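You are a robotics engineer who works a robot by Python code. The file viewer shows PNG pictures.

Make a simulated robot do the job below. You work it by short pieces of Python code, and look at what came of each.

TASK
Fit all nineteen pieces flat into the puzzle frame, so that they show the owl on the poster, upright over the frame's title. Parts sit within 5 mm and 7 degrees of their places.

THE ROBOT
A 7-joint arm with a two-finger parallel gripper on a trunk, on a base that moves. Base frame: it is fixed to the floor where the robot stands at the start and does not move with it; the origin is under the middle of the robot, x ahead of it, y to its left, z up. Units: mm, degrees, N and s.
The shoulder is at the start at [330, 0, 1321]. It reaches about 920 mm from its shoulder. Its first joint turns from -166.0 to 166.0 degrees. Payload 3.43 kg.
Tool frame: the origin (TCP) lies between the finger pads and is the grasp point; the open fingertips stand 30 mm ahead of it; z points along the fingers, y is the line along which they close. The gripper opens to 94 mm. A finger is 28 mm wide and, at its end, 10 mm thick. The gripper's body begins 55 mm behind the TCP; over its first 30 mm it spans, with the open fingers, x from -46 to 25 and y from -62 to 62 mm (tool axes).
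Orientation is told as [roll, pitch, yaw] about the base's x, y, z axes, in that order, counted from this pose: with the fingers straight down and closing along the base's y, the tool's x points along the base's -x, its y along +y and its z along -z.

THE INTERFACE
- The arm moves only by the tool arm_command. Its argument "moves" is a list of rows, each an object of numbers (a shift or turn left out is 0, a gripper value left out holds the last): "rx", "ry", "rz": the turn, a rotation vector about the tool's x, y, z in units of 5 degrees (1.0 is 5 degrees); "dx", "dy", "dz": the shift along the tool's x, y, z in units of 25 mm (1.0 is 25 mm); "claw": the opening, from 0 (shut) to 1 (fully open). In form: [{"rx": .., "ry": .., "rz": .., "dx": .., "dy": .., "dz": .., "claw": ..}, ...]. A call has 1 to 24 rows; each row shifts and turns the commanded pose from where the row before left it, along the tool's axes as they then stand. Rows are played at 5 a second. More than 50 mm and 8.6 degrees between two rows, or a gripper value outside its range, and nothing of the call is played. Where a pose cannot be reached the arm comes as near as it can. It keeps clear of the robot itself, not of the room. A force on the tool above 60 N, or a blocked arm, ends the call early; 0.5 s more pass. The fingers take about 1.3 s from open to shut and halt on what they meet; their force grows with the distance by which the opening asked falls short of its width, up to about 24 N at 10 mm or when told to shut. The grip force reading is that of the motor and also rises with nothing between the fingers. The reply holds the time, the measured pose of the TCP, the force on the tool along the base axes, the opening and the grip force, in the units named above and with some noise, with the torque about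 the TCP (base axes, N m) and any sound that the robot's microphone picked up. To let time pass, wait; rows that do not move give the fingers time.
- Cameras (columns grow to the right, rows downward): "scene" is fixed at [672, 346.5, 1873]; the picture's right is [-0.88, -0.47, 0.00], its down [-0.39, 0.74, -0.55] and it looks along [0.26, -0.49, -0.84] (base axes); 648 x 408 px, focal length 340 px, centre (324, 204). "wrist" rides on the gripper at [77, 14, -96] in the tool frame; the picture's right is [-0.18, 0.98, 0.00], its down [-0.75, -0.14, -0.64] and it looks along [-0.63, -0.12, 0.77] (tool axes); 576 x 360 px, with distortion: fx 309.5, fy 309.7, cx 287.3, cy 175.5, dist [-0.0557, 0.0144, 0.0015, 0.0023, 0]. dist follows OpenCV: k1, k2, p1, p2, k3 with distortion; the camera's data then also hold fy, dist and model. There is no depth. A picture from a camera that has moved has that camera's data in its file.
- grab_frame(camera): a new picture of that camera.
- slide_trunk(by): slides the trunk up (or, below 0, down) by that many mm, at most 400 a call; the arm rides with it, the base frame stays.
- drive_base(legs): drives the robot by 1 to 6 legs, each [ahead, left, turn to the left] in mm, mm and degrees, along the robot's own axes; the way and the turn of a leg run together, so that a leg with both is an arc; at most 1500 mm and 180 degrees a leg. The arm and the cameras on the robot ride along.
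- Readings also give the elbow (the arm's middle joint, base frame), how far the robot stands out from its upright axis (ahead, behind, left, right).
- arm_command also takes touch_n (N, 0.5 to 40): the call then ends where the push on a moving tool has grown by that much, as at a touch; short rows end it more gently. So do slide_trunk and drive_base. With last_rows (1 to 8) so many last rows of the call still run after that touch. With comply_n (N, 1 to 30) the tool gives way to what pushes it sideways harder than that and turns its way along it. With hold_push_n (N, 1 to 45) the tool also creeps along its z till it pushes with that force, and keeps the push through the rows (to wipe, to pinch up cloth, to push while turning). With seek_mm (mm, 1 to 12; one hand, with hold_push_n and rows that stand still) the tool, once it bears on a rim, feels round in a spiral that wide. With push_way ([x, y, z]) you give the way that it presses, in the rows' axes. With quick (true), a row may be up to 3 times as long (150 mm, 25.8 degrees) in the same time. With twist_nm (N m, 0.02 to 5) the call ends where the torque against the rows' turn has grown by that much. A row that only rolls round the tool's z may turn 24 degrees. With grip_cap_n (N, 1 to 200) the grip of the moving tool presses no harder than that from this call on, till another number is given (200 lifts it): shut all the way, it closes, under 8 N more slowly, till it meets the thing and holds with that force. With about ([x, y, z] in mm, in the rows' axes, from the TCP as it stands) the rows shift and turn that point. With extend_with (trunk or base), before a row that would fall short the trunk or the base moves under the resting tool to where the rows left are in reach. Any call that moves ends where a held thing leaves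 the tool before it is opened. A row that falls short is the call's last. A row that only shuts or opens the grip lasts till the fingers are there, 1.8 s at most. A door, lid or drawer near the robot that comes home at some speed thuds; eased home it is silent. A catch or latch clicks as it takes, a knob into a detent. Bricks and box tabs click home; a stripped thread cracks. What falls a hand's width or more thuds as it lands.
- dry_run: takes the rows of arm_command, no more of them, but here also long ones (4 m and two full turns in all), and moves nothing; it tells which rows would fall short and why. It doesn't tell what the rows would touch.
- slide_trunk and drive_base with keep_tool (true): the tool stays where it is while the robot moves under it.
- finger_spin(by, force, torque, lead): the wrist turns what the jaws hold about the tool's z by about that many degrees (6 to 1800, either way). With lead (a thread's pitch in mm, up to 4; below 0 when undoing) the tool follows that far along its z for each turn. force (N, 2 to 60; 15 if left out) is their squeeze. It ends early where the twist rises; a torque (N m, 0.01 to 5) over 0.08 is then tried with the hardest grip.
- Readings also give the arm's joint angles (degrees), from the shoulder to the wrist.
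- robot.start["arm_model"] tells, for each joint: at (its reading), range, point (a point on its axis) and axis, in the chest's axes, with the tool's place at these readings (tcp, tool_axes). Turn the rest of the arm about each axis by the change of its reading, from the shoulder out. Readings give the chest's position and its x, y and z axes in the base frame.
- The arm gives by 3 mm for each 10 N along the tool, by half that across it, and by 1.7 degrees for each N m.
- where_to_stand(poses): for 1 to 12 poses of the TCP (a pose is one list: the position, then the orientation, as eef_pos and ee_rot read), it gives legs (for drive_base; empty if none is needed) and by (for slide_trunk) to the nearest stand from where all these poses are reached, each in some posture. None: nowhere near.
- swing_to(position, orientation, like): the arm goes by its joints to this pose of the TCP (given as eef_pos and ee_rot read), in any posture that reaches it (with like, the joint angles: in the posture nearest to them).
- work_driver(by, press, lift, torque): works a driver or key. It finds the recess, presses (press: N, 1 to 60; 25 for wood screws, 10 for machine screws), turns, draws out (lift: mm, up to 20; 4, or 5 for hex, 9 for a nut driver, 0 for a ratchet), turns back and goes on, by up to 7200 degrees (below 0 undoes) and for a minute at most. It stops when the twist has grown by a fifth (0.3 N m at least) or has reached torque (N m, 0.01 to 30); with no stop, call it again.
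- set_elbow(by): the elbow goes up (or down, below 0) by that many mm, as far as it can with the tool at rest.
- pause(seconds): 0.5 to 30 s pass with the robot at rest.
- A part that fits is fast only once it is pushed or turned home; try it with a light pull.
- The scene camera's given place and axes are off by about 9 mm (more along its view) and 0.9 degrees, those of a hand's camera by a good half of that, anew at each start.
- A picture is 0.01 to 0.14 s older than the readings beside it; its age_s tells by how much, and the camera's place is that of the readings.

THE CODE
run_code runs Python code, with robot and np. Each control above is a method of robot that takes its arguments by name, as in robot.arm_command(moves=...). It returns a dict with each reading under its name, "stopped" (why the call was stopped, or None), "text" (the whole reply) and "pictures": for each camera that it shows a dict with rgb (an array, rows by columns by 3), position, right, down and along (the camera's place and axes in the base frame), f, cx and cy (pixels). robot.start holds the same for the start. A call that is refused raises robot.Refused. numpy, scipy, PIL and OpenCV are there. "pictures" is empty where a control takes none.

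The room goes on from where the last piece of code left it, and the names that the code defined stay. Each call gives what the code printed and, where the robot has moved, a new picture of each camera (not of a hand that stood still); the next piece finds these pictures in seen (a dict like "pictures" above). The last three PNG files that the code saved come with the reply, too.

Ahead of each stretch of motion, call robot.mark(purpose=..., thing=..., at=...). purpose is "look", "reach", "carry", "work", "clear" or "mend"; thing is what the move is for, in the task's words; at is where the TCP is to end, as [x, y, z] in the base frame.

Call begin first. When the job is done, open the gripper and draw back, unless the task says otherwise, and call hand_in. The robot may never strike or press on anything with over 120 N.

Request:
begin()

```text
The code runs in /workdir/runs/start0.
time: 0.0
eef_pos: [517.9, -363.5, 1297.0]
ee_rot: [0.0, -0.2, -0.1]
contact_force: [-0.1, -0.1, -0.2]
torque: [-0.03, 0.03, 0.0]
gripper_width: 94.3
gripper_force: 0.1
joint angles: [117.8, 99.7, -63.2, 124.9, 114.0, -105.5, 12.8]
elbow: [189.3, -336.6, 1396.7]
trunk travel left (down, up): [-516.0, 94.0]
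robot x, y, heading: [-1.5, -2.4, 0.2]
stands out: [563.0, 450.0, 290.0, 426.0]
chest position: [330.1, -0.3, 1321.1]
chest axes: [[1.0, 0.0, -0.0001], [0.0, 1.0, 0.0001], [0.0001, -0.0001, 1.0]]
at 0 s; pictures: scene, wrist
```

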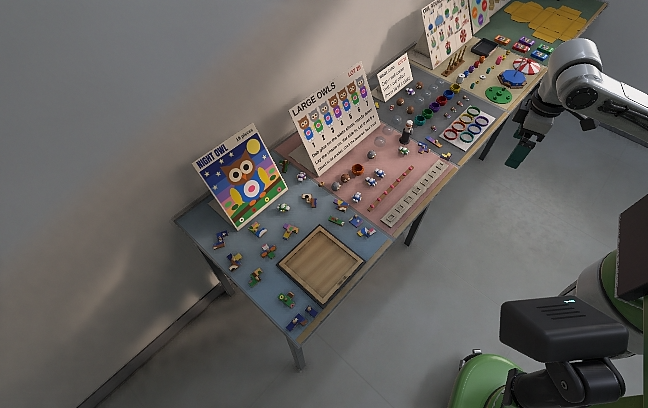

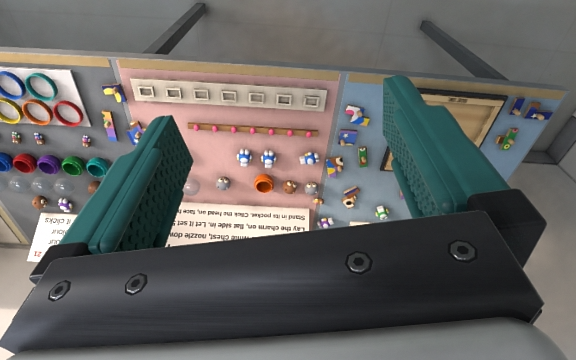

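```python
from PIL import Image
import cv2, os
print(os.getcwd())
print({k:v for k,v in robot.start.items() if k not in('pictures',)})
for c,p in robot.start['pictures'].items():
    print(c,{k:v for k,v in p.items() if k!='rgb'})
def crop(p,box,s,name):
    im=Image.fromarray(p['rgb'].astype(np.uint8)).crop(box)
    im=im.resize((int(im.width*s),int(im.height*s)),Image.BICUBIC); im.save(name)
S0=robot.start['pictures']['scene']; W0=robot.start['pictures']['wrist']
crop(S0,(160,100,430,360),4.5,'a.png')
crop(W0,(288,40,576,240),4,'b.png')
```

```text
/workdir/runs/start0
{'stopped': None, 'text': 'time: 0.0\neef_pos: [517.9, -363.5, 1297.0]\nee_rot: [0.0, -0.2, -0.1]\ncontact_force: [-0.1, -0.1, -0.2]\ntorque: [-0.03, 0.03, 0.0]\ngripper_width: 94.3\ngripper_force: 0.1\njoint angles: [117.8, 99.7, -63.2, 124.9, 114.0, -105.5, 12.8]\nelbow: [189.3, -336.6, 1396.7]\ntrunk travel left (down, up): [-516.0, 94.0]\nrobot x, y, heading: [-1.5, -2.4, 0.2]\nstands out: [563.0, 450.0, 290.0, 426.0]\nchest position: [330.1, -0.3, 1321.1]\nchest axes: [[1.0, 0.0, -0.0001], [0.0, 1.0, 0.0001], [0.0001, -0.0001, 1.0]]', 'time': 0.0, 'eef_pos': [517.9, -363.5, 1297.0], 'ee_rot': [0.0, -0.2, -0.1], 'contact_force': [-0.1, -0.1, -0.2], 'torque': [-0.03, 0.03, 0.0], 'gripper_width': 94.3, 'gripper_force': 0.1, 'joint angles': [117.8, 99.7, -63.2, 124.9, 114.0, -105.5, 12.8], 'elbow': [189.3, -336.6, 1396.7], 'trunk travel left (down, up)': [-516.0, 94.0], 'robot x, y, heading': [-1.5, -2.4, 0.2], 'stands out': [563.0, 450.0, 290.0, 426.0], 'chest position': [330.1, -0.3, 1321.1], 'chest axes': [[1.0, 0.0, -0.0001], [0.0, 1.0, 0.0001], [0.0001, -0.0001, 1.0]], 'arm_model': {'at': [117.82, 99.66, -63.17, 124.89, 114.0, -105.54, 12.77], 'range': [[-164.0, 164.0], [-66.0, 124.0], [-147.0, 147.0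], [2.0, 147.0], [-164.0, 164.0], [-115.0, 115.0], [-172.0, 172.0]], 'point': [[-0.1, 0.1, 100.2], [-0.1, 0.1, 0.2], [-51.3, -96.9, 18.9], [-139.9, -336.5, 79.2], [-37.4, -348.4, 122.3], [187.0, -364.0, 182.5], [187.1, -364.0, 112.5]], 'axis': [[0.0001, -0.0001, -1.0], [-0.8844, 0.4667, -0.0001], [-0.4601, -0.8719, 0.1679], [-0.3294, 0.3432, 0.8796], [0.9395, 0.2122, 0.269], [0.2202, -0.9755, 0.0005], [0.0011, -0.0003, -1.0]], 'slides': [False, False, False, False, False, False, False], 'tcp': [187.2, -364.1, -22.5], 'tool_axes': [[-1.0, 0.0009, -0.0011], [0.0009, 1.0, -0.0003], [0.0011, -0.0003, -1.0]]}}
scene {'position': array([ 672. ,  346.5, 1873. ]), 'right': array([-0.8832, -0.4691,  0.    ]), 'down': array([-0.3918,  0.7376, -0.5499]), 'along': array([ 0.258 , -0.4857, -0.8352]), 'f': 340.4, 'cx': 324.0, 'cy': 204.0, 'age_s': 0.049}
wrist {'position': array([ 439.4, -351.9, 1393.8]), 'right': array([1.861e-01, 9.825e-01, 1.000e-04]), 'down': array([ 0.7525, -0.1425,  0.643 ]), 'along': array([ 0.6318, -0.1195, -0.7659]), 'f': 309.5, 'cx': 287.3, 'cy': 175.5, 'fy': 309.7, 'dist': array([-0.0557,  0.0144,  0.0015,  0.0023,  0.    ]), 'model': 'radial', 'age_s': 0.051}
at 0 s; pictures: a.png, b.png
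```

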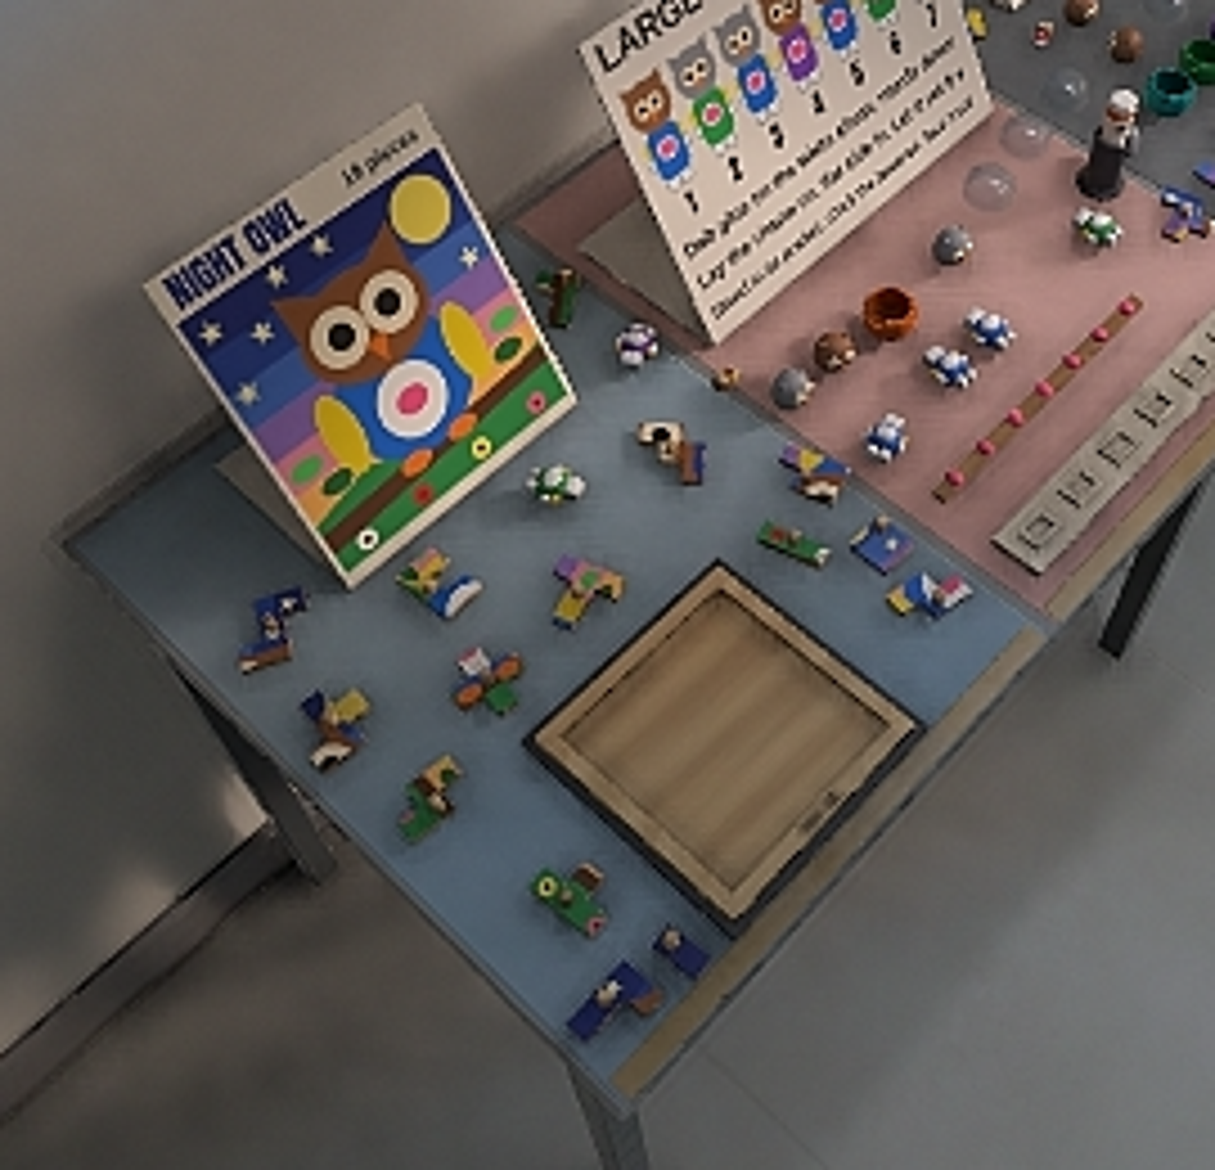

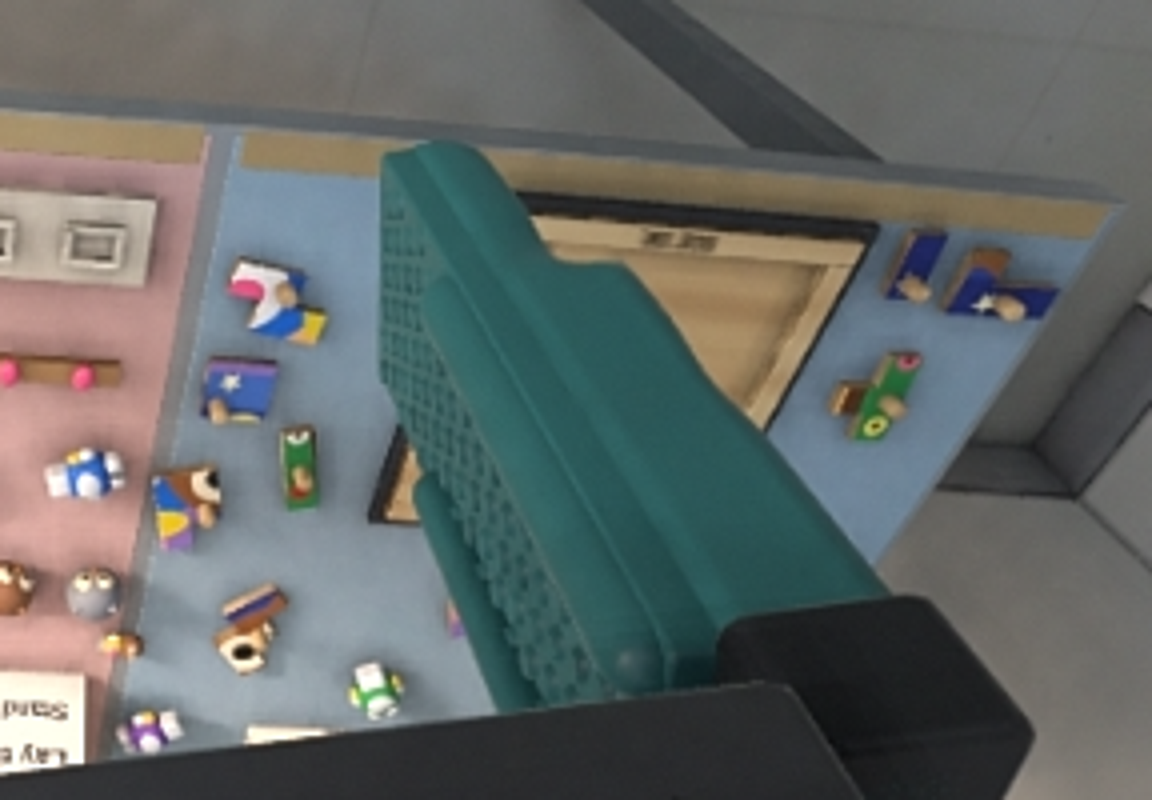

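```python
crop(S0,(340,0,620,220),4.5,'a.png')
crop(W0,(0,40,288,260),4,'b.png')
from scipy.spatial.transform import Rotation as Rot
def ray(p,u,v):
    if 'dist' in p:
        K=np.array([[p['f'],0,p['cx']],[0,p['fy'],p['cy']],[0,0,1]])
        x,y=cv2.undistortPoints(np.array([[[u,v]]],float),K,np.array(p['dist'],float))[0,0]
    else:
        x=(u-p['cx'])/p['f']; y=(v-p['cy'])/p['f']
    d=x*np.array(p['right'])+y*np.array(p['down'])+np.array(p['along'])
    return np.array(p['position'],float),d/np.linalg.norm(d)
def tri(rays):
    A=np.zeros((3,3));b=np.zeros(3)
    for o,d in rays:
        M=np.eye(3)-np.outer(d,d);A+=M;b+=M@o
    X=np.linalg.solve(A,b)
    return X,[round(float(np.linalg.norm(np.cross(X-o,d))),1) for o,d in rays]
def onz(p,u,v,z):
    o,d=ray(p,u,v); return o+d*(z-o[2])/d[2]
sa=lambda x,y:(160+x/4.5-.5,100+y/4.5-.5)
wb=lambda x,y:(288+x/4-.5,40+y/4-.5)
for s,w in [((547,886),(875,427)),((597,925),(908,360)),((630,1110),(1125,203)),((735,930),(878,226)),((718,560),(370,518)),((955,478),(83,375)),((892,545),(231,382))]:
    print(tri([ray(S0,*sa(*s)),ray(W0,*wb(*w))]))
```

```text
(array([960.74841254,  97.07217861, 776.60479742]), [4.7, 4.7])
(array([913.71862389, 104.42945803, 776.31167731]), [5.1, 5.1])
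(array([830.47962167, 200.08016638, 772.90044878]), [5.1, 5.1])
(array([821.86072609,  62.66844068, 777.2836601 ]), [8.0, 8.0])
(array([ 986.6487026 , -208.65220208,  762.78530369]), [3.1, 3.1])
(array([ 845.13973154, -378.63040873,  759.34842318]), [3.3, 3.3])
(array([ 864.93851504, -291.19436411,  761.20306484]), [2.9, 2.9])
at 0 s; pictures: a.png, b.png
```

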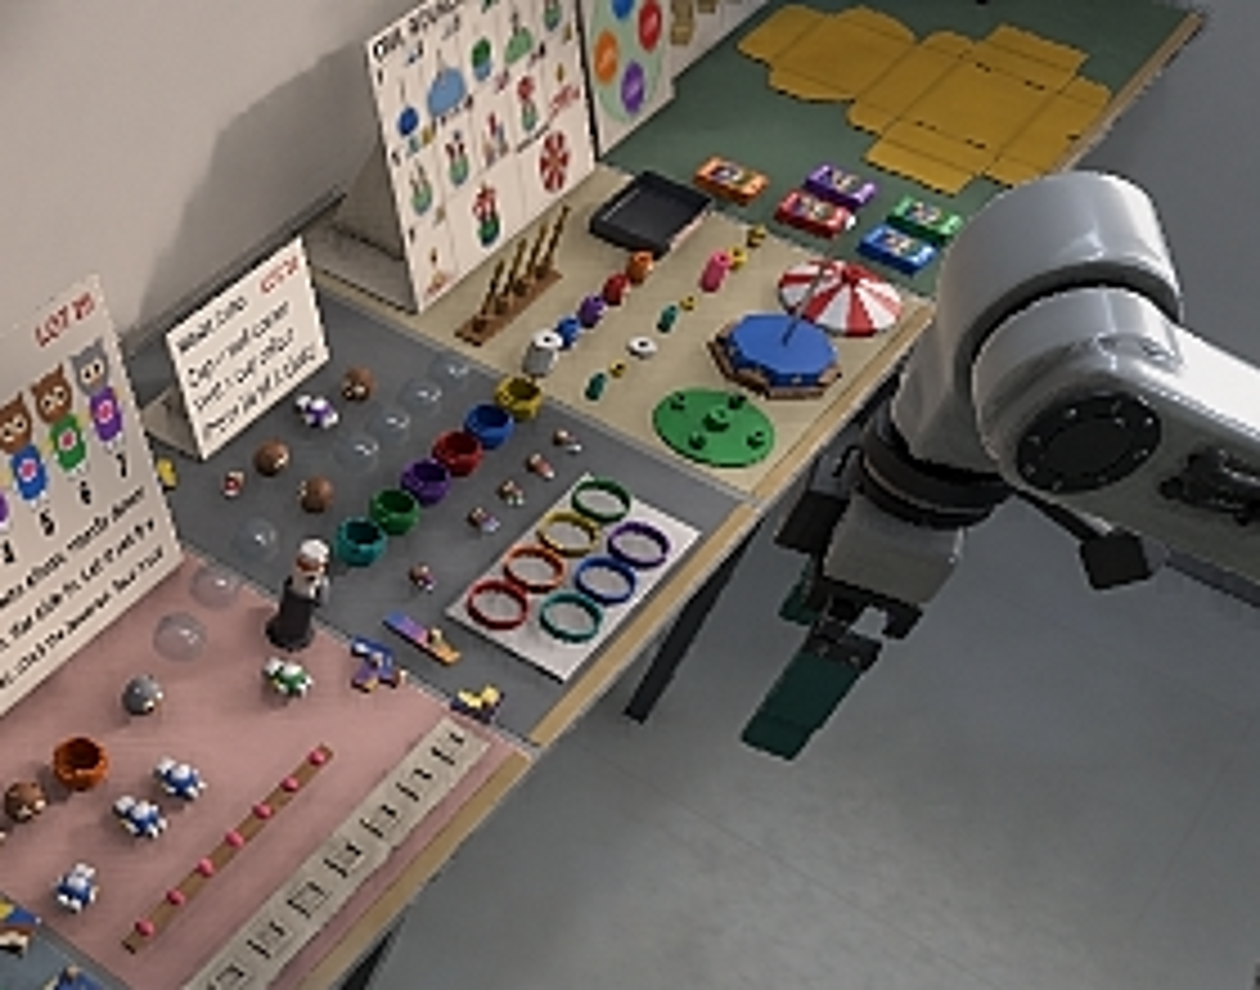

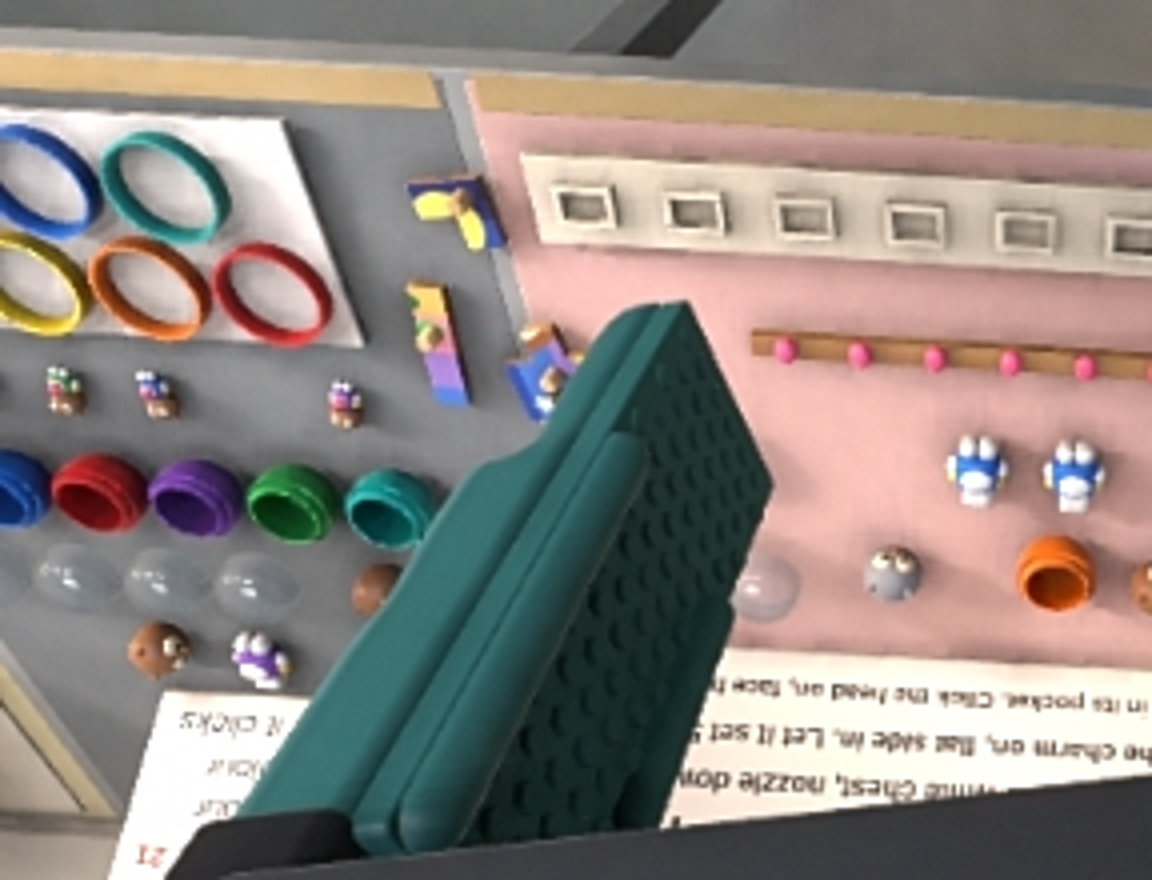

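```python
def grab(cam,n=6):
    ps=[robot.grab_frame(camera=cam)['pictures'][cam] for _ in range(n)]
    p=dict(ps[-1]); p['rgb']=np.mean([q['rgb'].astype(float) for q in ps],0)
    for k in('position','right','down','along'): p[k]=np.mean([q[k] for q in ps],0)
    return p
def proj(p,X):
    X=np.asarray(X,float); d=X-np.array(p['position'])
    z=d@np.array(p['along']); x=d@np.array(p['right'])/z; y=d@np.array(p['down'])/z
    if 'dist' in p:
        k1,k2,p1,p2,k3=p['dist']; r2=x*x+y*y; g=1+k1*r2+k2*r2*r2
        x,y=x*g+2*p1*x*y+p2*(r2+2*x*x), y*g+p1*(r2+2*y*y)+2*p2*x*y
        return np.stack([p['f']*x+p['cx'],p['fy']*y+p['cy']],-1)
    return np.stack([p['f']*x+p['cx'],p['f']*y+p['cy']],-1)
def ortho(p,x0,x1,y0,y1,z,s,grid=50,gain=1.0):
    # picture: up=+x, left=+y
    xs=x1-(np.arange(int((x1-x0)*s))+.5)/s; ys=y1-(np.arange(int((y1-y0)*s))+.5)/s
    X,Y=np.meshgrid(xs,ys,indexing='ij'); uv=proj(p,np.stack([X,Y,np.full_like(X,z)],-1)).astype(np.float32)
    im=np.clip(cv2.remap(p['rgb'].astype(np.float32),uv[...,0],uv[...,1],cv2.INTER_CUBIC)*gain,0,255).astype(np.uint8).copy()
    if grid:
        for x in range(int(np.ceil(x0/grid))*grid,int(x1),grid):
            r=int((x1-x)*s); cv2.line(im,(0,r),(8,r),(255,255,0),1); cv2.putText(im,str(x),(9,r+4),0,.4,(255,255,0),1)
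            for y in range(int(np.ceil(y0/grid))*grid,int(y1),grid): cv2.drawMarker(im,(int((y1-y)*s),r),(255,255,0),cv2.MARKER_CROSS,5)
        for y in range(int(np.ceil(y0/grid))*grid,int(y1),grid):
            c=int((y1-y)*s); cv2.putText(im,str(y),(c-12,12),0,.4,(255,255,0),1)
    return im
def save(im,n): Image.fromarray(np.clip(im,0,255).astype(np.uint8)).save(n)
S0=grab('scene',10); W0=grab('wrist',6)
save(ortho(S0,740,1400,-1000,250,760,1.3,100,1.4),'a.png')
save(ortho(W0,740,1400,-1000,250,760,1.3,100),'b.png')
crop(S0,(350,80,410,130),16,'c.png')
```

```text
at 0 s; pictures: a.png, b.png, c.png
```

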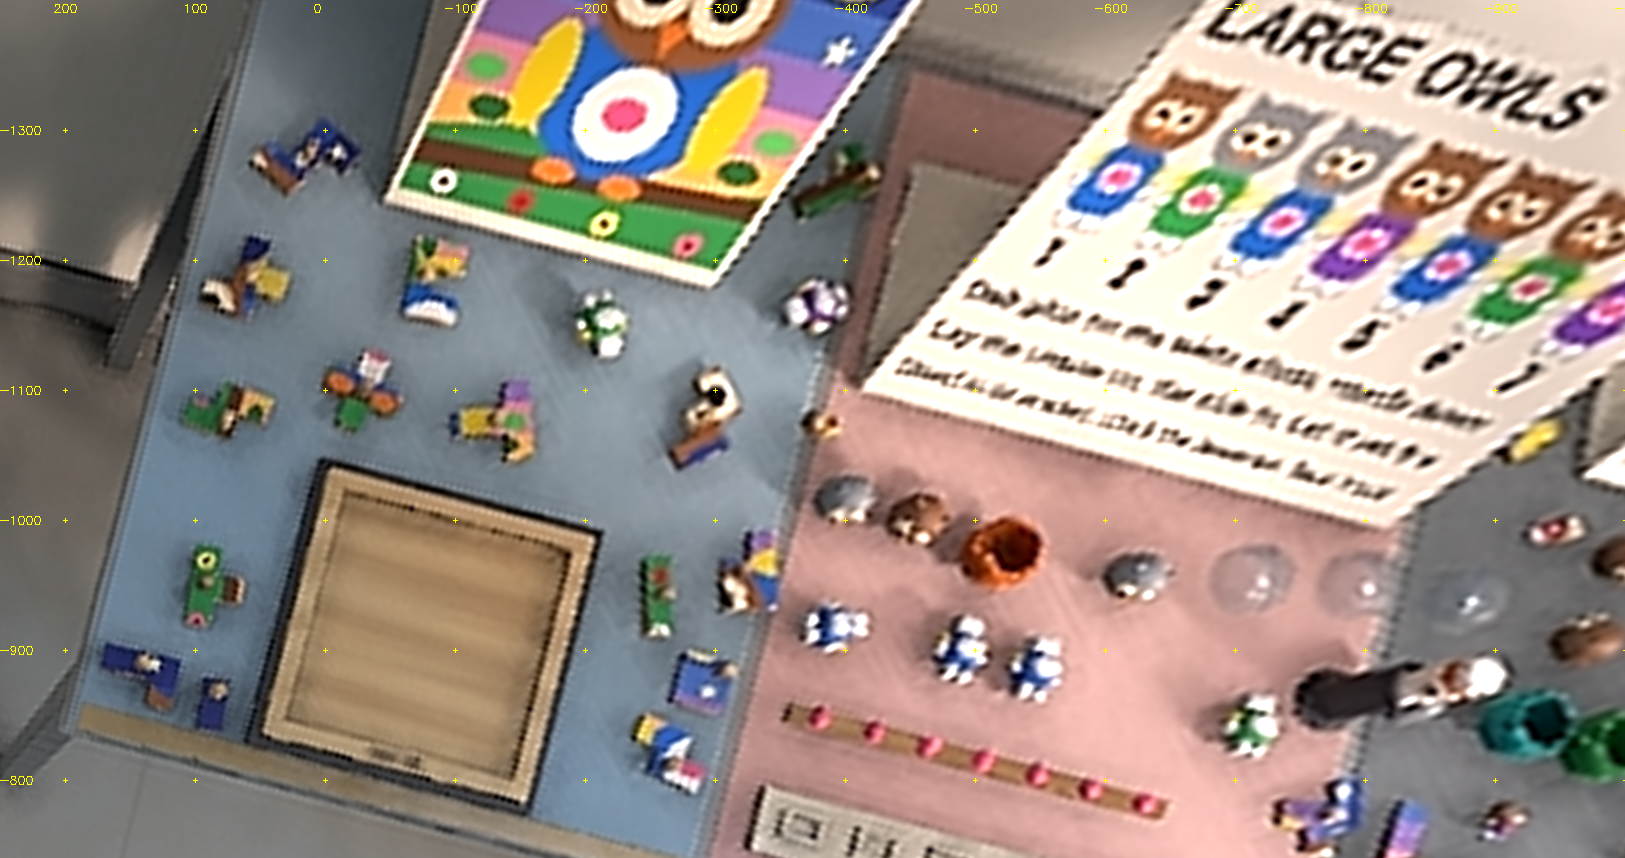

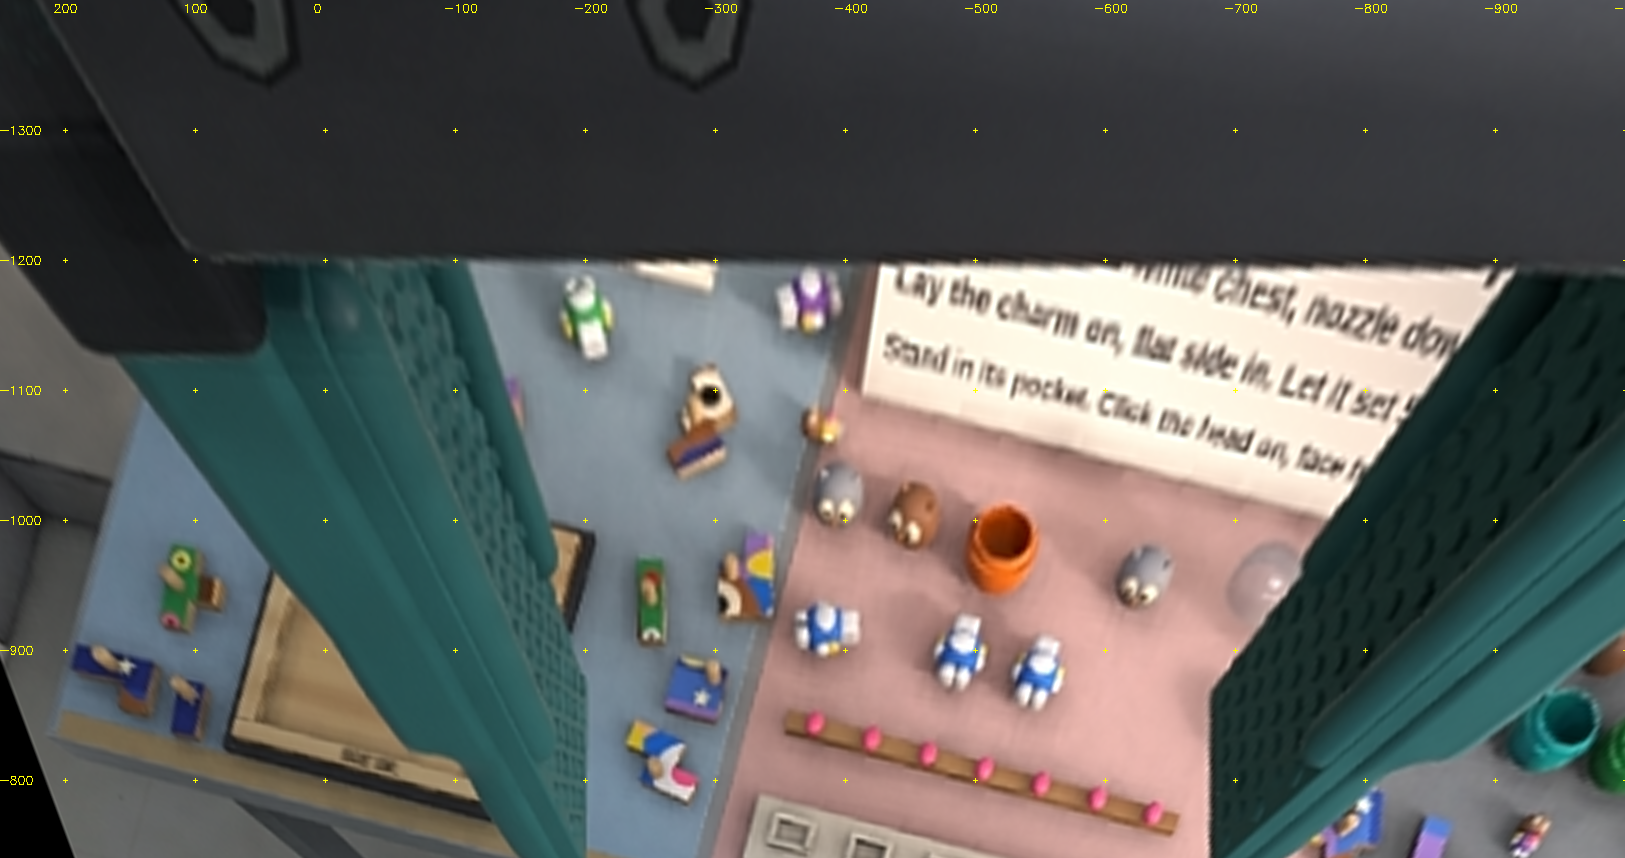

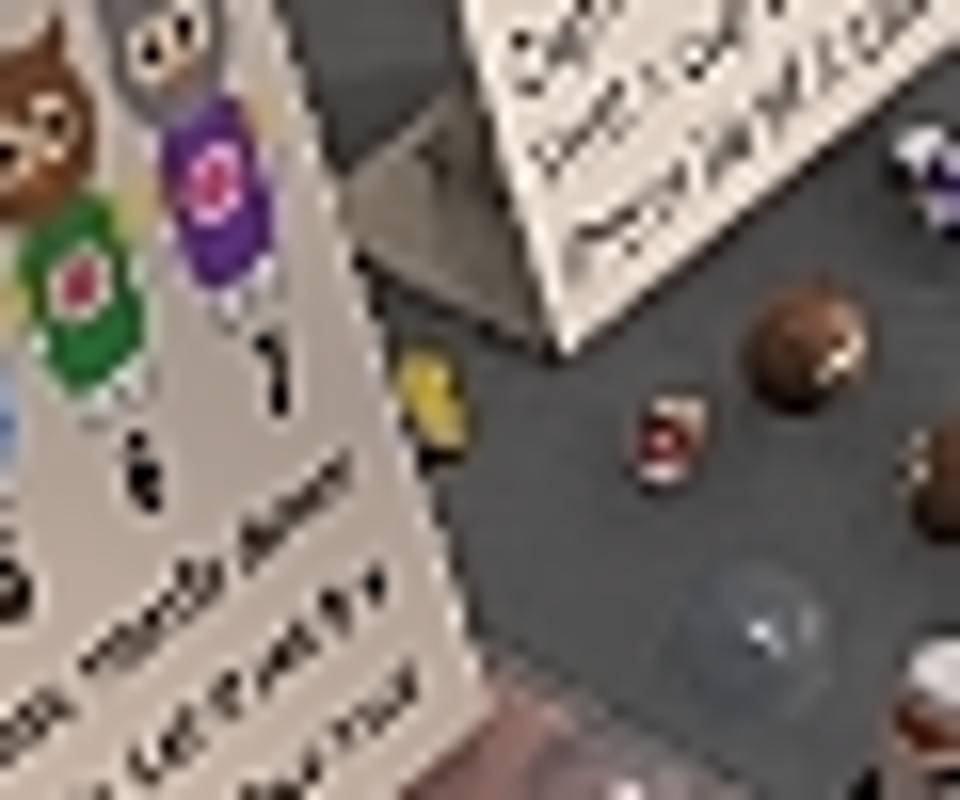

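```python
crop(S0,(185,115,300,240),9,'a.png')
crop(S0,(400,200,648,408),4,'b.png')
print(robot.start['text'])
import inspect
print([m for m in dir(robot) if not m.startswith('_')])
```

```text
time: 0.0
eef_pos: [517.9, -363.5, 1297.0]
ee_rot: [0.0, -0.2, -0.1]
contact_force: [-0.1, -0.1, -0.2]
torque: [-0.03, 0.03, 0.0]
gripper_width: 94.3
gripper_force: 0.1
joint angles: [117.8, 99.7, -63.2, 124.9, 114.0, -105.5, 12.8]
elbow: [189.3, -336.6, 1396.7]
trunk travel left (down, up): [-516.0, 94.0]
robot x, y, heading: [-1.5, -2.4, 0.2]
stands out: [563.0, 450.0, 290.0, 426.0]
chest position: [330.1, -0.3, 1321.1]
chest axes: [[1.0, 0.0, -0.0001], [0.0, 1.0, 0.0001], [0.0001, -0.0001, 1.0]]
['Refused', 'start']
at 0 s; pictures: a.png, b.png
```

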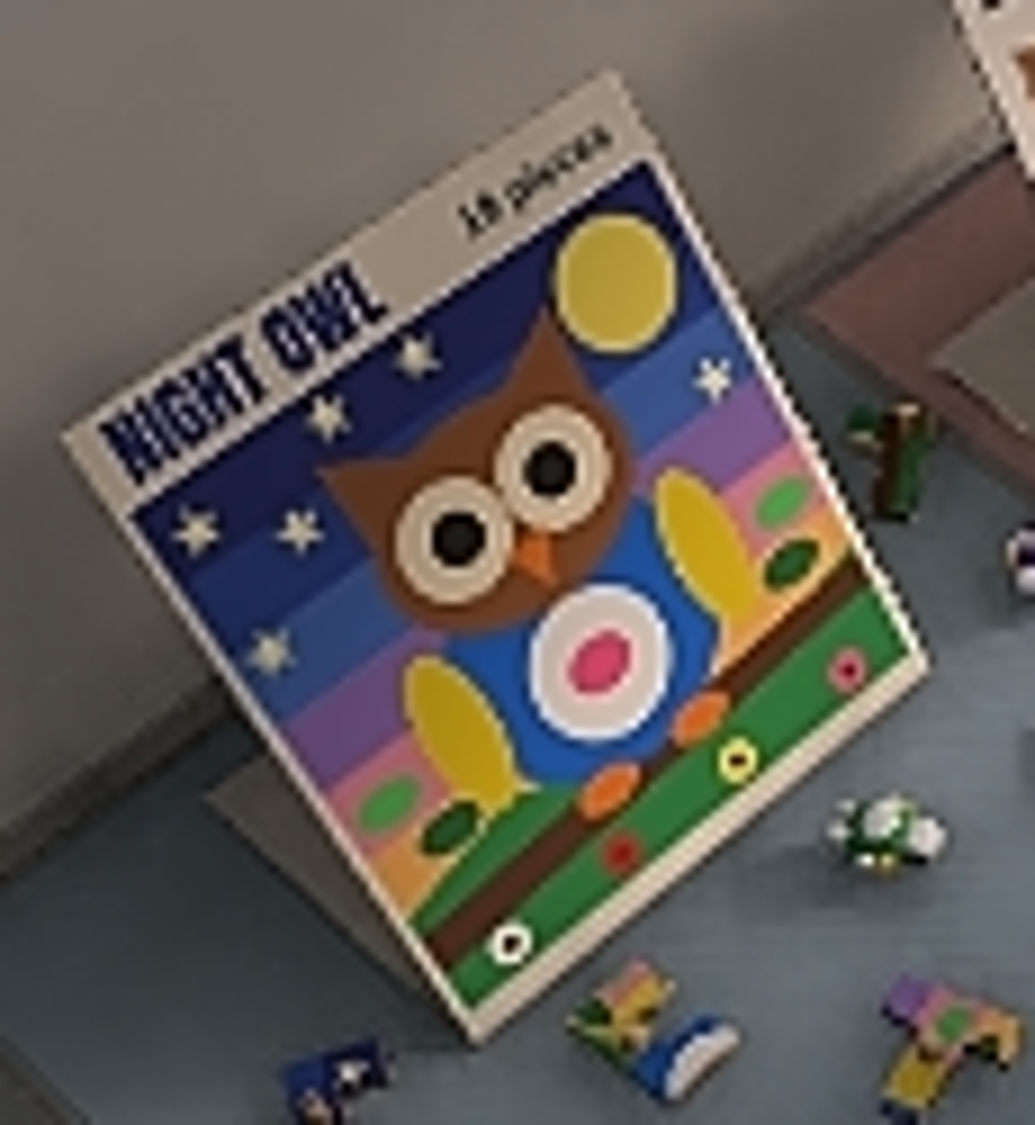

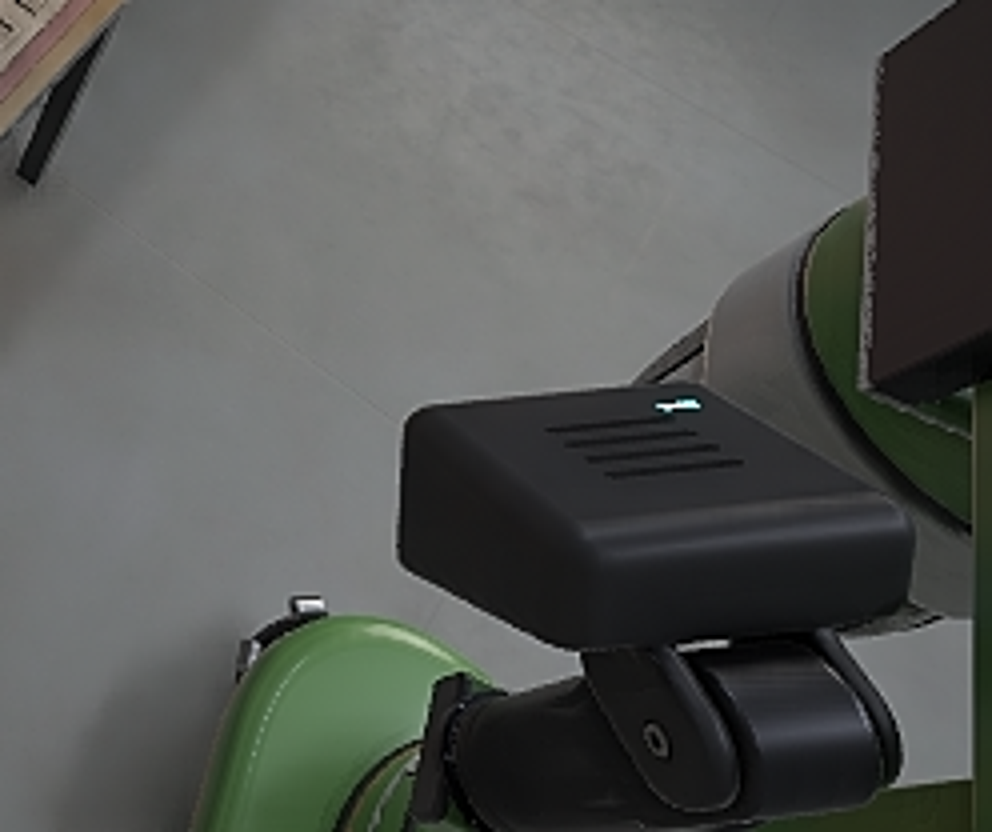

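```python
f=lambda x,y:(185+x/9-.5,115+y/9-.5)
src=np.float32([f(128,514),f(648,158),f(912,650),f(473,1013)])
N=900
H=cv2.getPerspectiveTransform(np.float32([[0,0],[N,0],[N,N],[0,N]]),src)
poster=cv2.warpPerspective(S0['rgb'].astype(np.float32),H,(N,N),flags=cv2.INTER_CUBIC|cv2.WARP_INVERSE_MAP)
im=np.clip(poster*1.4,0,255).astype(np.uint8).copy()
for i in range(10):
    cv2.line(im,(i*100,0),(i*100,N),(255,255,255),1);cv2.line(im,(0,i*100),(N,i*100),(255,255,255),1)
save(im,'a.png')
P0=[(1280,15),(1185,60),(1088,75),(950,88),(860,87),(880,140),(1100,-28),(1185,-85),(1078,-130),(1258,-393),(1080,-295),(960,-328),(940,-255),(875,-290),(820,-262),(770,-770),(745,-828),(655,-770),(1060,-930)]
tiles=[]
for i,(x,y) in enumerate(P0):
    t=ortho(S0,x-50,x+50,y-50,y+50,768,2.6,0,1.6); cv2.putText(t,str(i),(4,20),0,.7,(255,255,0),2); tiles.append(t)
tiles.append(tiles[-1]*0)
save(np.vstack([np.hstack(tiles[i*5:i*5+5]) for i in range(4)]),'b.png')
print(onz(S0,*(400+215/4,200+830/4),250),onz(S0,*(400+330/4,200+620/4),250))
```

```text
[235.72559371  34.78276765 250.        ] [ 180.13072672 -220.39721163  250.        ]
at 0 s; pictures: a.png, b.png
```

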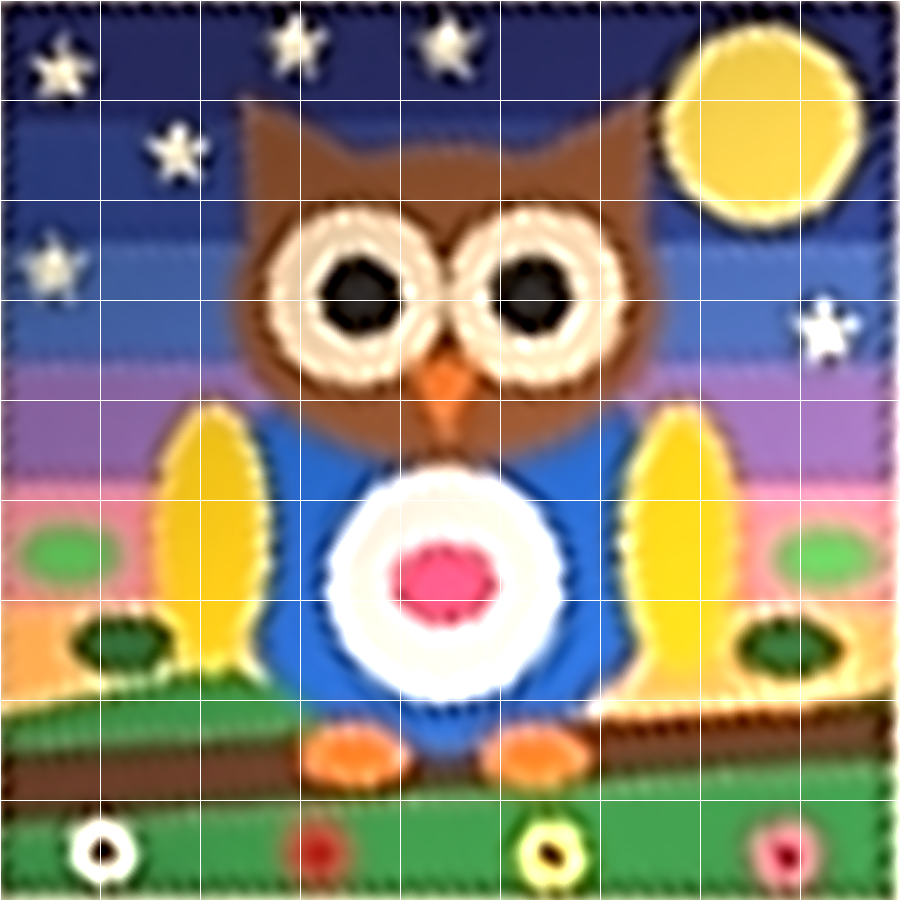

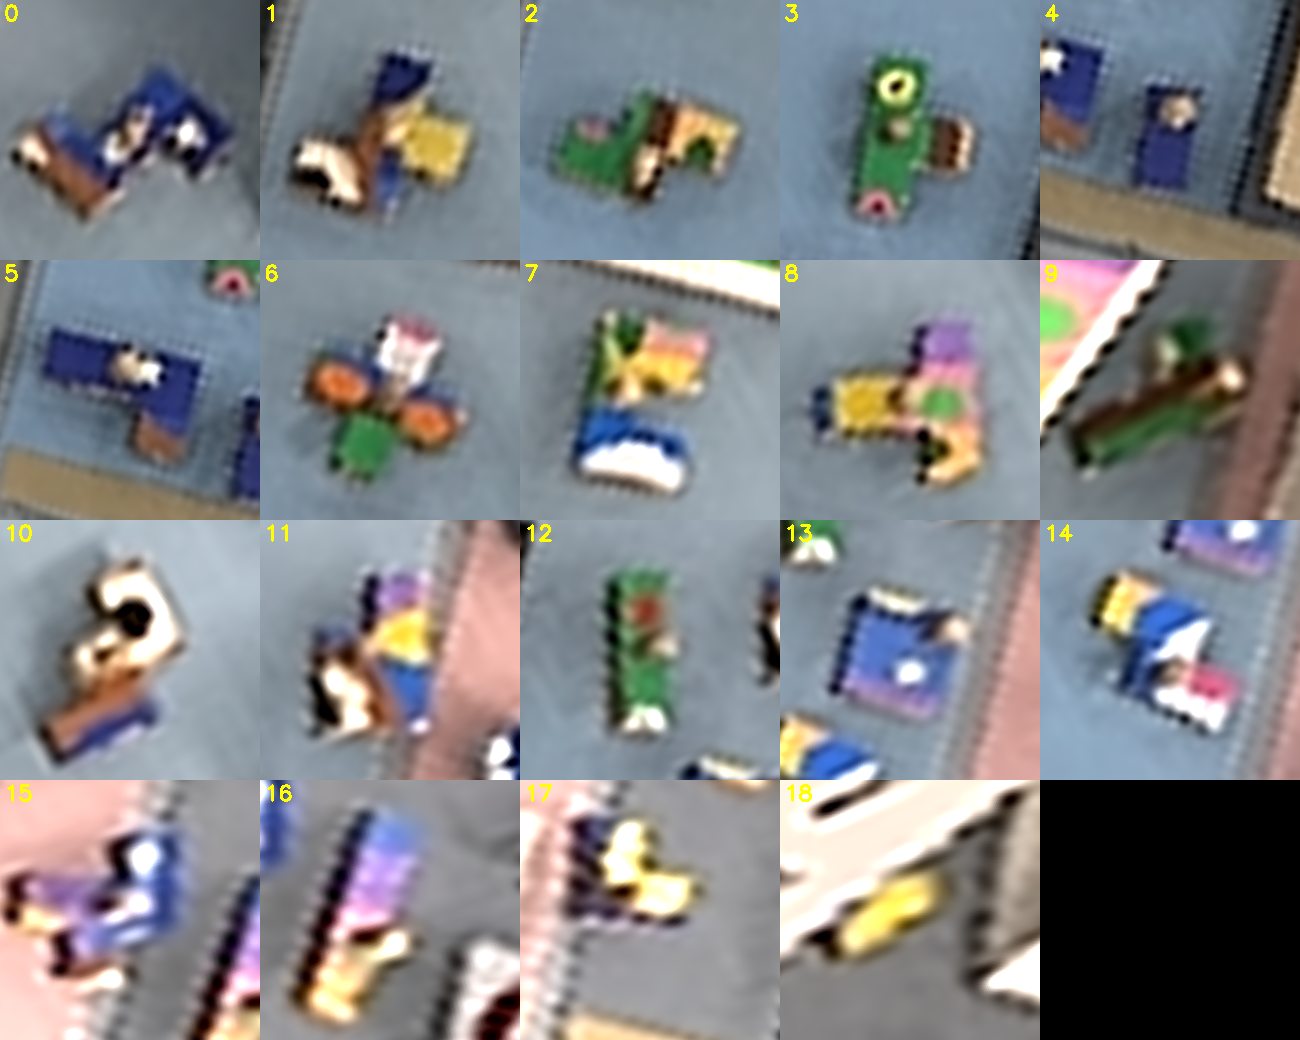

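```python
from scipy.optimize import least_squares
TH=np.radians(-14.0); U=np.array([np.cos(TH),np.sin(TH),0]); V=np.array([-np.sin(TH),np.cos(TH),0])
def uv_(X): return np.round([X@U,X@V,X[2]],0)
def poster_geom(bl,br,tl,tr,z=755):
    A=onz(S0,*bl,z);B=onz(S0,*br,z); e=(B-A)/np.linalg.norm(B-A); n=np.array([-e[1],e[0],0])
    def res(q):
        d=n*q[0]+np.array([0,0,q[1]])
        return np.r_[proj(S0,A+d)-tl,proj(S0,B+d)-tr]
    r=least_squares(res,[80,250]); d=n*r.x[0]+np.array([0,0,r.x[1]])
    print(A.round(),B.round(),r.x.round(),r.fun.round(1),'uv',uv_(A),uv_(B),uv_(A+d),uv_(B+d), np.degrees(np.arctan2(n[1],n[0])))
sb=lambda x,y:(340+x/4.5-.5,y/4.5-.5)
poster_geom(f(475,1045),f(932,667),f(62,437),f(612,68))
poster_geom(sa(714,345),sb(185,550),sa(578,40),sb(97,275))
poster_geom(sb(201,460),sb(331,352),sb(166,331),sb(301,237))
for i,(x,y) in enumerate(P0): print(i,uv_(np.array([x,y,760.])))
print('edge',[uv_(onz(S0,*q,755)) for q in (sa(630,1110),sa(1040,630),sb(535,755),sa(55,540))])
AM=robot.start['arm_model']
def fk(q,full=False):
    T=np.eye(4); pts=[]
    for i in range(7):
        a=np.array(AM['axis'][i]);a/=np.linalg.norm(a);p=np.array(AM['point'][i])
        pts.append(T[:3,:3]@p+T[:3,3])
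        R=Rot.from_rotvec(a*np.radians(q[i]-AM['at'][i])).as_matrix(); M=np.eye(4);M[:3,:3]=R;M[:3,3]=p-R@p; T=T@M
    pos=T[:3,:3]@np.array(AM['tcp'])+T[:3,3]; R=T[:3,:3]@np.array(AM['tool_axes']).T
    return (pos,R,pts) if full else (pos,R)
for q in ([0]*7,[0,0,0,90,0,0,0],[0,90,0,0,0,0,0]):
    p,R,pts=fk(q,True); print(q,p.round(),R.round(2).tolist(),np.round(pts).tolist())
```

```text
[1248.  -46.  755.] [1181. -301.  755.] [146. 268.] [-0.6  0.6  0.3 -0.4] uv [1222.  257.  755.] [1219.   -7.  755.] [1368.  255. 1023.] [1365.   -8. 1023.] -14.690709209835779
[1104. -415.  755.] [1000. -835.  755.] [147. 262.] [-0.4  2.5 -0.  -2.4] uv [1171. -135.  755.] [1172. -568.  755.] [1318. -135. 1017.] [1319. -568. 1017.] -13.915940398215788
[1038. -972.  755.] [  977. -1216.   755.] [ 69. 121.] [-0.4  1.3  0.3 -1.3] uv [1243. -692.  755.] [1242. -943.  755.] [1312. -692.  876.] [1312. -943.  876.] -14.128561438190594
0 [1238.  324.  760.]
1 [1135.  345.  760.]
2 [1038.  336.  760.]
3 [900. 315. 760.]
4 [813. 292. 760.]
5 [820. 349. 760.]
6 [1074.  239.  760.]
7 [1170.  204.  760.]
8 [1077.  135.  760.]
9 [1316.  -77.  760.]
10 [1119.  -25.  760.]
11 [1011.  -86.  760.]
12 [974. -20. 760.]
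13 [919. -70. 760.]
14 [859. -56. 760.]
15 [ 933. -561.  760.]
16 [ 923. -623.  760.]
17 [ 822. -589.  760.]
18 [1254. -646.  760.]
edge [array([766., 392., 755.]), array([774., -96., 755.]), array([ 762., -567.,  755.]), array([1445.,  393.,  755.])]
[0, 0, 0, 0, 0, 0, 0] [   0.  -65. -905.] [[-1.0, 0.0, 0.0], [0.0, 1.0, -0.0], [-0.0, -0.0, -1.0]] [[-0.0, 0.0, 100.0], [-0.0, 0.0, 0.0], [-0.0, 0.0, -111.0], [37.0, 0.0, -371.0], [0.0, -0.0, -476.0], [0.0, -65.0, -700.0], [0.0, -65.0, -770.0]]
[0, 0, 0, 90, 0, 0, 0] [ 572.  -65. -408.] [[0.0, 0.0, 1.0], [0.0, 1.0, -0.0], [-1.0, 0.0, 0.0]] [[-0.0, 0.0, 100.0], [-0.0, 0.0, 0.0], [-0.0, 0.0, -111.0], [37.0, 0.0, -371.0], [143.0, -0.0, -408.0], [367.0, -65.0, -408.0], [437.0, -65.0, -408.0]]
[0, 90, 0, 0, 0, 0, 0] [905. -65.   0.] [[0.0, -0.0, 1.0], [0.0, 1.0, 0.0], [-1.0, 0.0, 0.0]] [[-0.0, 0.0, 100.0], [-0.0, 0.0, 0.0], [111.0, 0.0, 0.0], [371.0, 0.0, 38.0], [476.0, 0.0, 0.0], [700.0, -65.0, 0.0], [770.0, -65.0, 0.0]]
at 0 s; pictures: none, as the robot has not moved
```

```python
R0=np.diag([-1.,1,-1])
def Rz(a): return Rot.from_euler('z',a,degrees=True).as_matrix()
def Rof(rpy): return Rot.from_euler('xyz',rpy,degrees=True).as_matrix()@R0
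def rpyof(R): return Rot.from_matrix(R@R0.T).as_euler('xyz',degrees=True)
lo=np.array(AM['range'])[:,0];hi=np.array(AM['range'])[:,1]
def ik(p,R,q0,w=0.002):
    def res(q):
        a,B=fk(q); return np.r_[a-p,Rot.from_matrix(B@R.T).as_rotvec()*300,w*(q-q0)]
    r=least_squares(res,np.clip(q0,lo+1,hi-1),bounds=(lo,hi),max_nfev=60); return r.x,np.linalg.norm(r.fun[:6])
q0=np.array(AM['at'])
print(np.round(Rof([0,0,0])),np.round(W0['position']))
for zs in (1050,1120,1190,1260):
    q=q0.copy(); out=[]
    for d in (250,300,400,500,600,650,680,700):
        q,e=ik(np.array([d,0,800-zs]),R0,q); out.append((d,round(e,1),int(q[3]),int(q[5])))
    print(zs,out)
def W(u,v,z=0): return u*U+v*V+np.array([0,0,z])
print(robot.where_to_stand(poses=[list(W(u,v,800))+[0,0,-14] for u,v in [(1254,-646),(1316,-77),(820,230),(1000,230),(820,50),(822,-589)]]))
```

```text
[[-1.  0.  0.]
 [ 0.  1.  0.]
 [ 0.  0. -1.]] [ 439. -352. 1394.]
1050 [(250, np.float64(68.8), 146, -114), (300, np.float64(27.5), 146, -114), (400, np.float64(0.0), 134, -111), (500, np.float64(0.0), 113, -106), (600, np.float64(0.0), 88, -100), (650, np.float64(0.0), 71, -96), (680, np.float64(0.0), 58, -94), (700, np.float64(0.0), 46, -92)]
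1120 [(250, np.float64(46.2), 146, -114), (300, np.float64(7.0), 146, -114), (400, np.float64(0.0), 130, -109), (500, np.float64(0.0), 110, -103), (600, np.float64(0.0), 85, -96), (650, np.float64(0.0), 68, -92), (680, np.float64(0.0), 53, -89), (700, np.float64(0.0), 38, -86)]
1190 [(250, np.float64(2.9), 146, -114), (300, np.float64(0.0), 140, -114), (400, np.float64(0.0), 124, -109), (500, np.float64(0.0), 104, -102), (600, np.float64(0.0), 78, -93), (650, np.float64(0.0), 60, -88), (680, np.float64(0.0), 42, -83), (700, np.float64(5.6), 22, -73)]
1260 [(250, np.float64(0.0), 138, -97), (300, np.float64(0.0), 132, -97), (400, np.float64(0.0), 116, -94), (500, np.float64(0.0), 97, -88), (600, np.float64(0.0), 70, -81), (650, np.float64(0.0), 47, -76), (680, np.float64(7.5), 22, -67), (700, np.float64(23.4), 22, -66)]
{'stopped': None, 'text': 'legs: [[450.0, -450.0, 0.0]]\nby: -200.0', 'legs': [[450.0, -450.0, 0.0]], 'by': -200.0, 'pictures': {}}
at 0 s; pictures: scene, wrist
```

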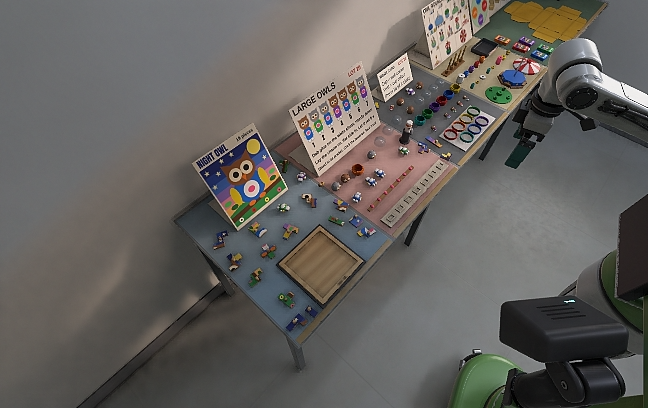

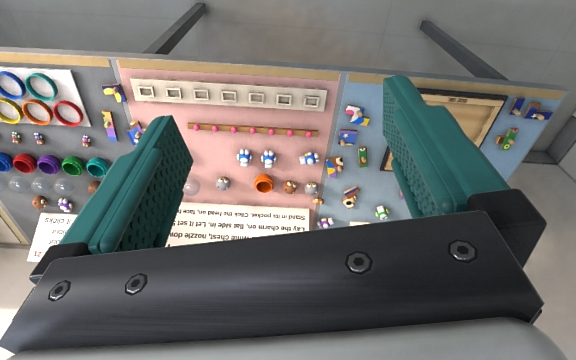

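```python
r=robot.grab_frame(camera='wrist'); print(r.keys(), r['text'])
ps=[robot.grab_frame(camera='wrist')['pictures']['wrist'] for _ in range(8)]
print(np.array([p['position'] for p in ps]).round(2)); print(np.array([p['along'] for p in ps]).round(4))
LOG={'w0':W0}
robot.mark(purpose='reach',thing='puzzle piece on the grey mat',at=list(W(908,-623,1297)))
r=robot.drive_base(legs=[[357,-304,-14.2]]); print(r['text'])
LOG['w1']=grab('wrist',6)
```

```text
dict_keys(['stopped', 'text', 'taken', 'pictures']) taken
[[ 439.4 -351.9 1393.8]
 [ 439.4 -351.9 1393.8]
 [ 439.4 -351.9 1393.8]
 [ 439.4 -351.9 1393.8]
 [ 439.4 -351.9 1393.8]
 [ 439.4 -351.9 1393.8]
 [ 439.4 -351.9 1393.8]
 [ 439.4 -351.9 1393.8]]
[[ 0.6318 -0.1195 -0.7659]
 [ 0.6318 -0.1195 -0.7659]
 [ 0.6318 -0.1195 -0.7659]
 [ 0.6318 -0.1195 -0.7659]
 [ 0.6318 -0.1195 -0.7659]
 [ 0.6318 -0.1195 -0.7659]
 [ 0.6318 -0.1195 -0.7659]
 [ 0.6318 -0.1195 -0.7659]]
time: 3.2
eef_pos: [729.0, -822.5, 1297.1]
ee_rot: [-0.1, 0.0, -13.6]
contact_force: [1.3, 0.7, -0.1]
torque: [0.01, -0.02, -0.01]
gripper_width: 94.3
gripper_force: 0.1
joint angles: [117.8, 99.7, -63.2, 124.9, 114.0, -105.6, 12.8]
elbow: [418.7, -717.0, 1399.1]
trunk travel left (down, up): [-516.0, 94.0]
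robot x, y, heading: [315.2, -348.5, -13.5]
stands out: [563.0, 450.0, 311.0, 426.0]
chest position: [632.9, -424.2, 1320.7]
chest axes: [[0.972, -0.235, 0.0002], [0.235, 0.972, 0.0], [-0.0002, 0.0001, 1.0]]
at 3 s; pictures: scene, wrist
```

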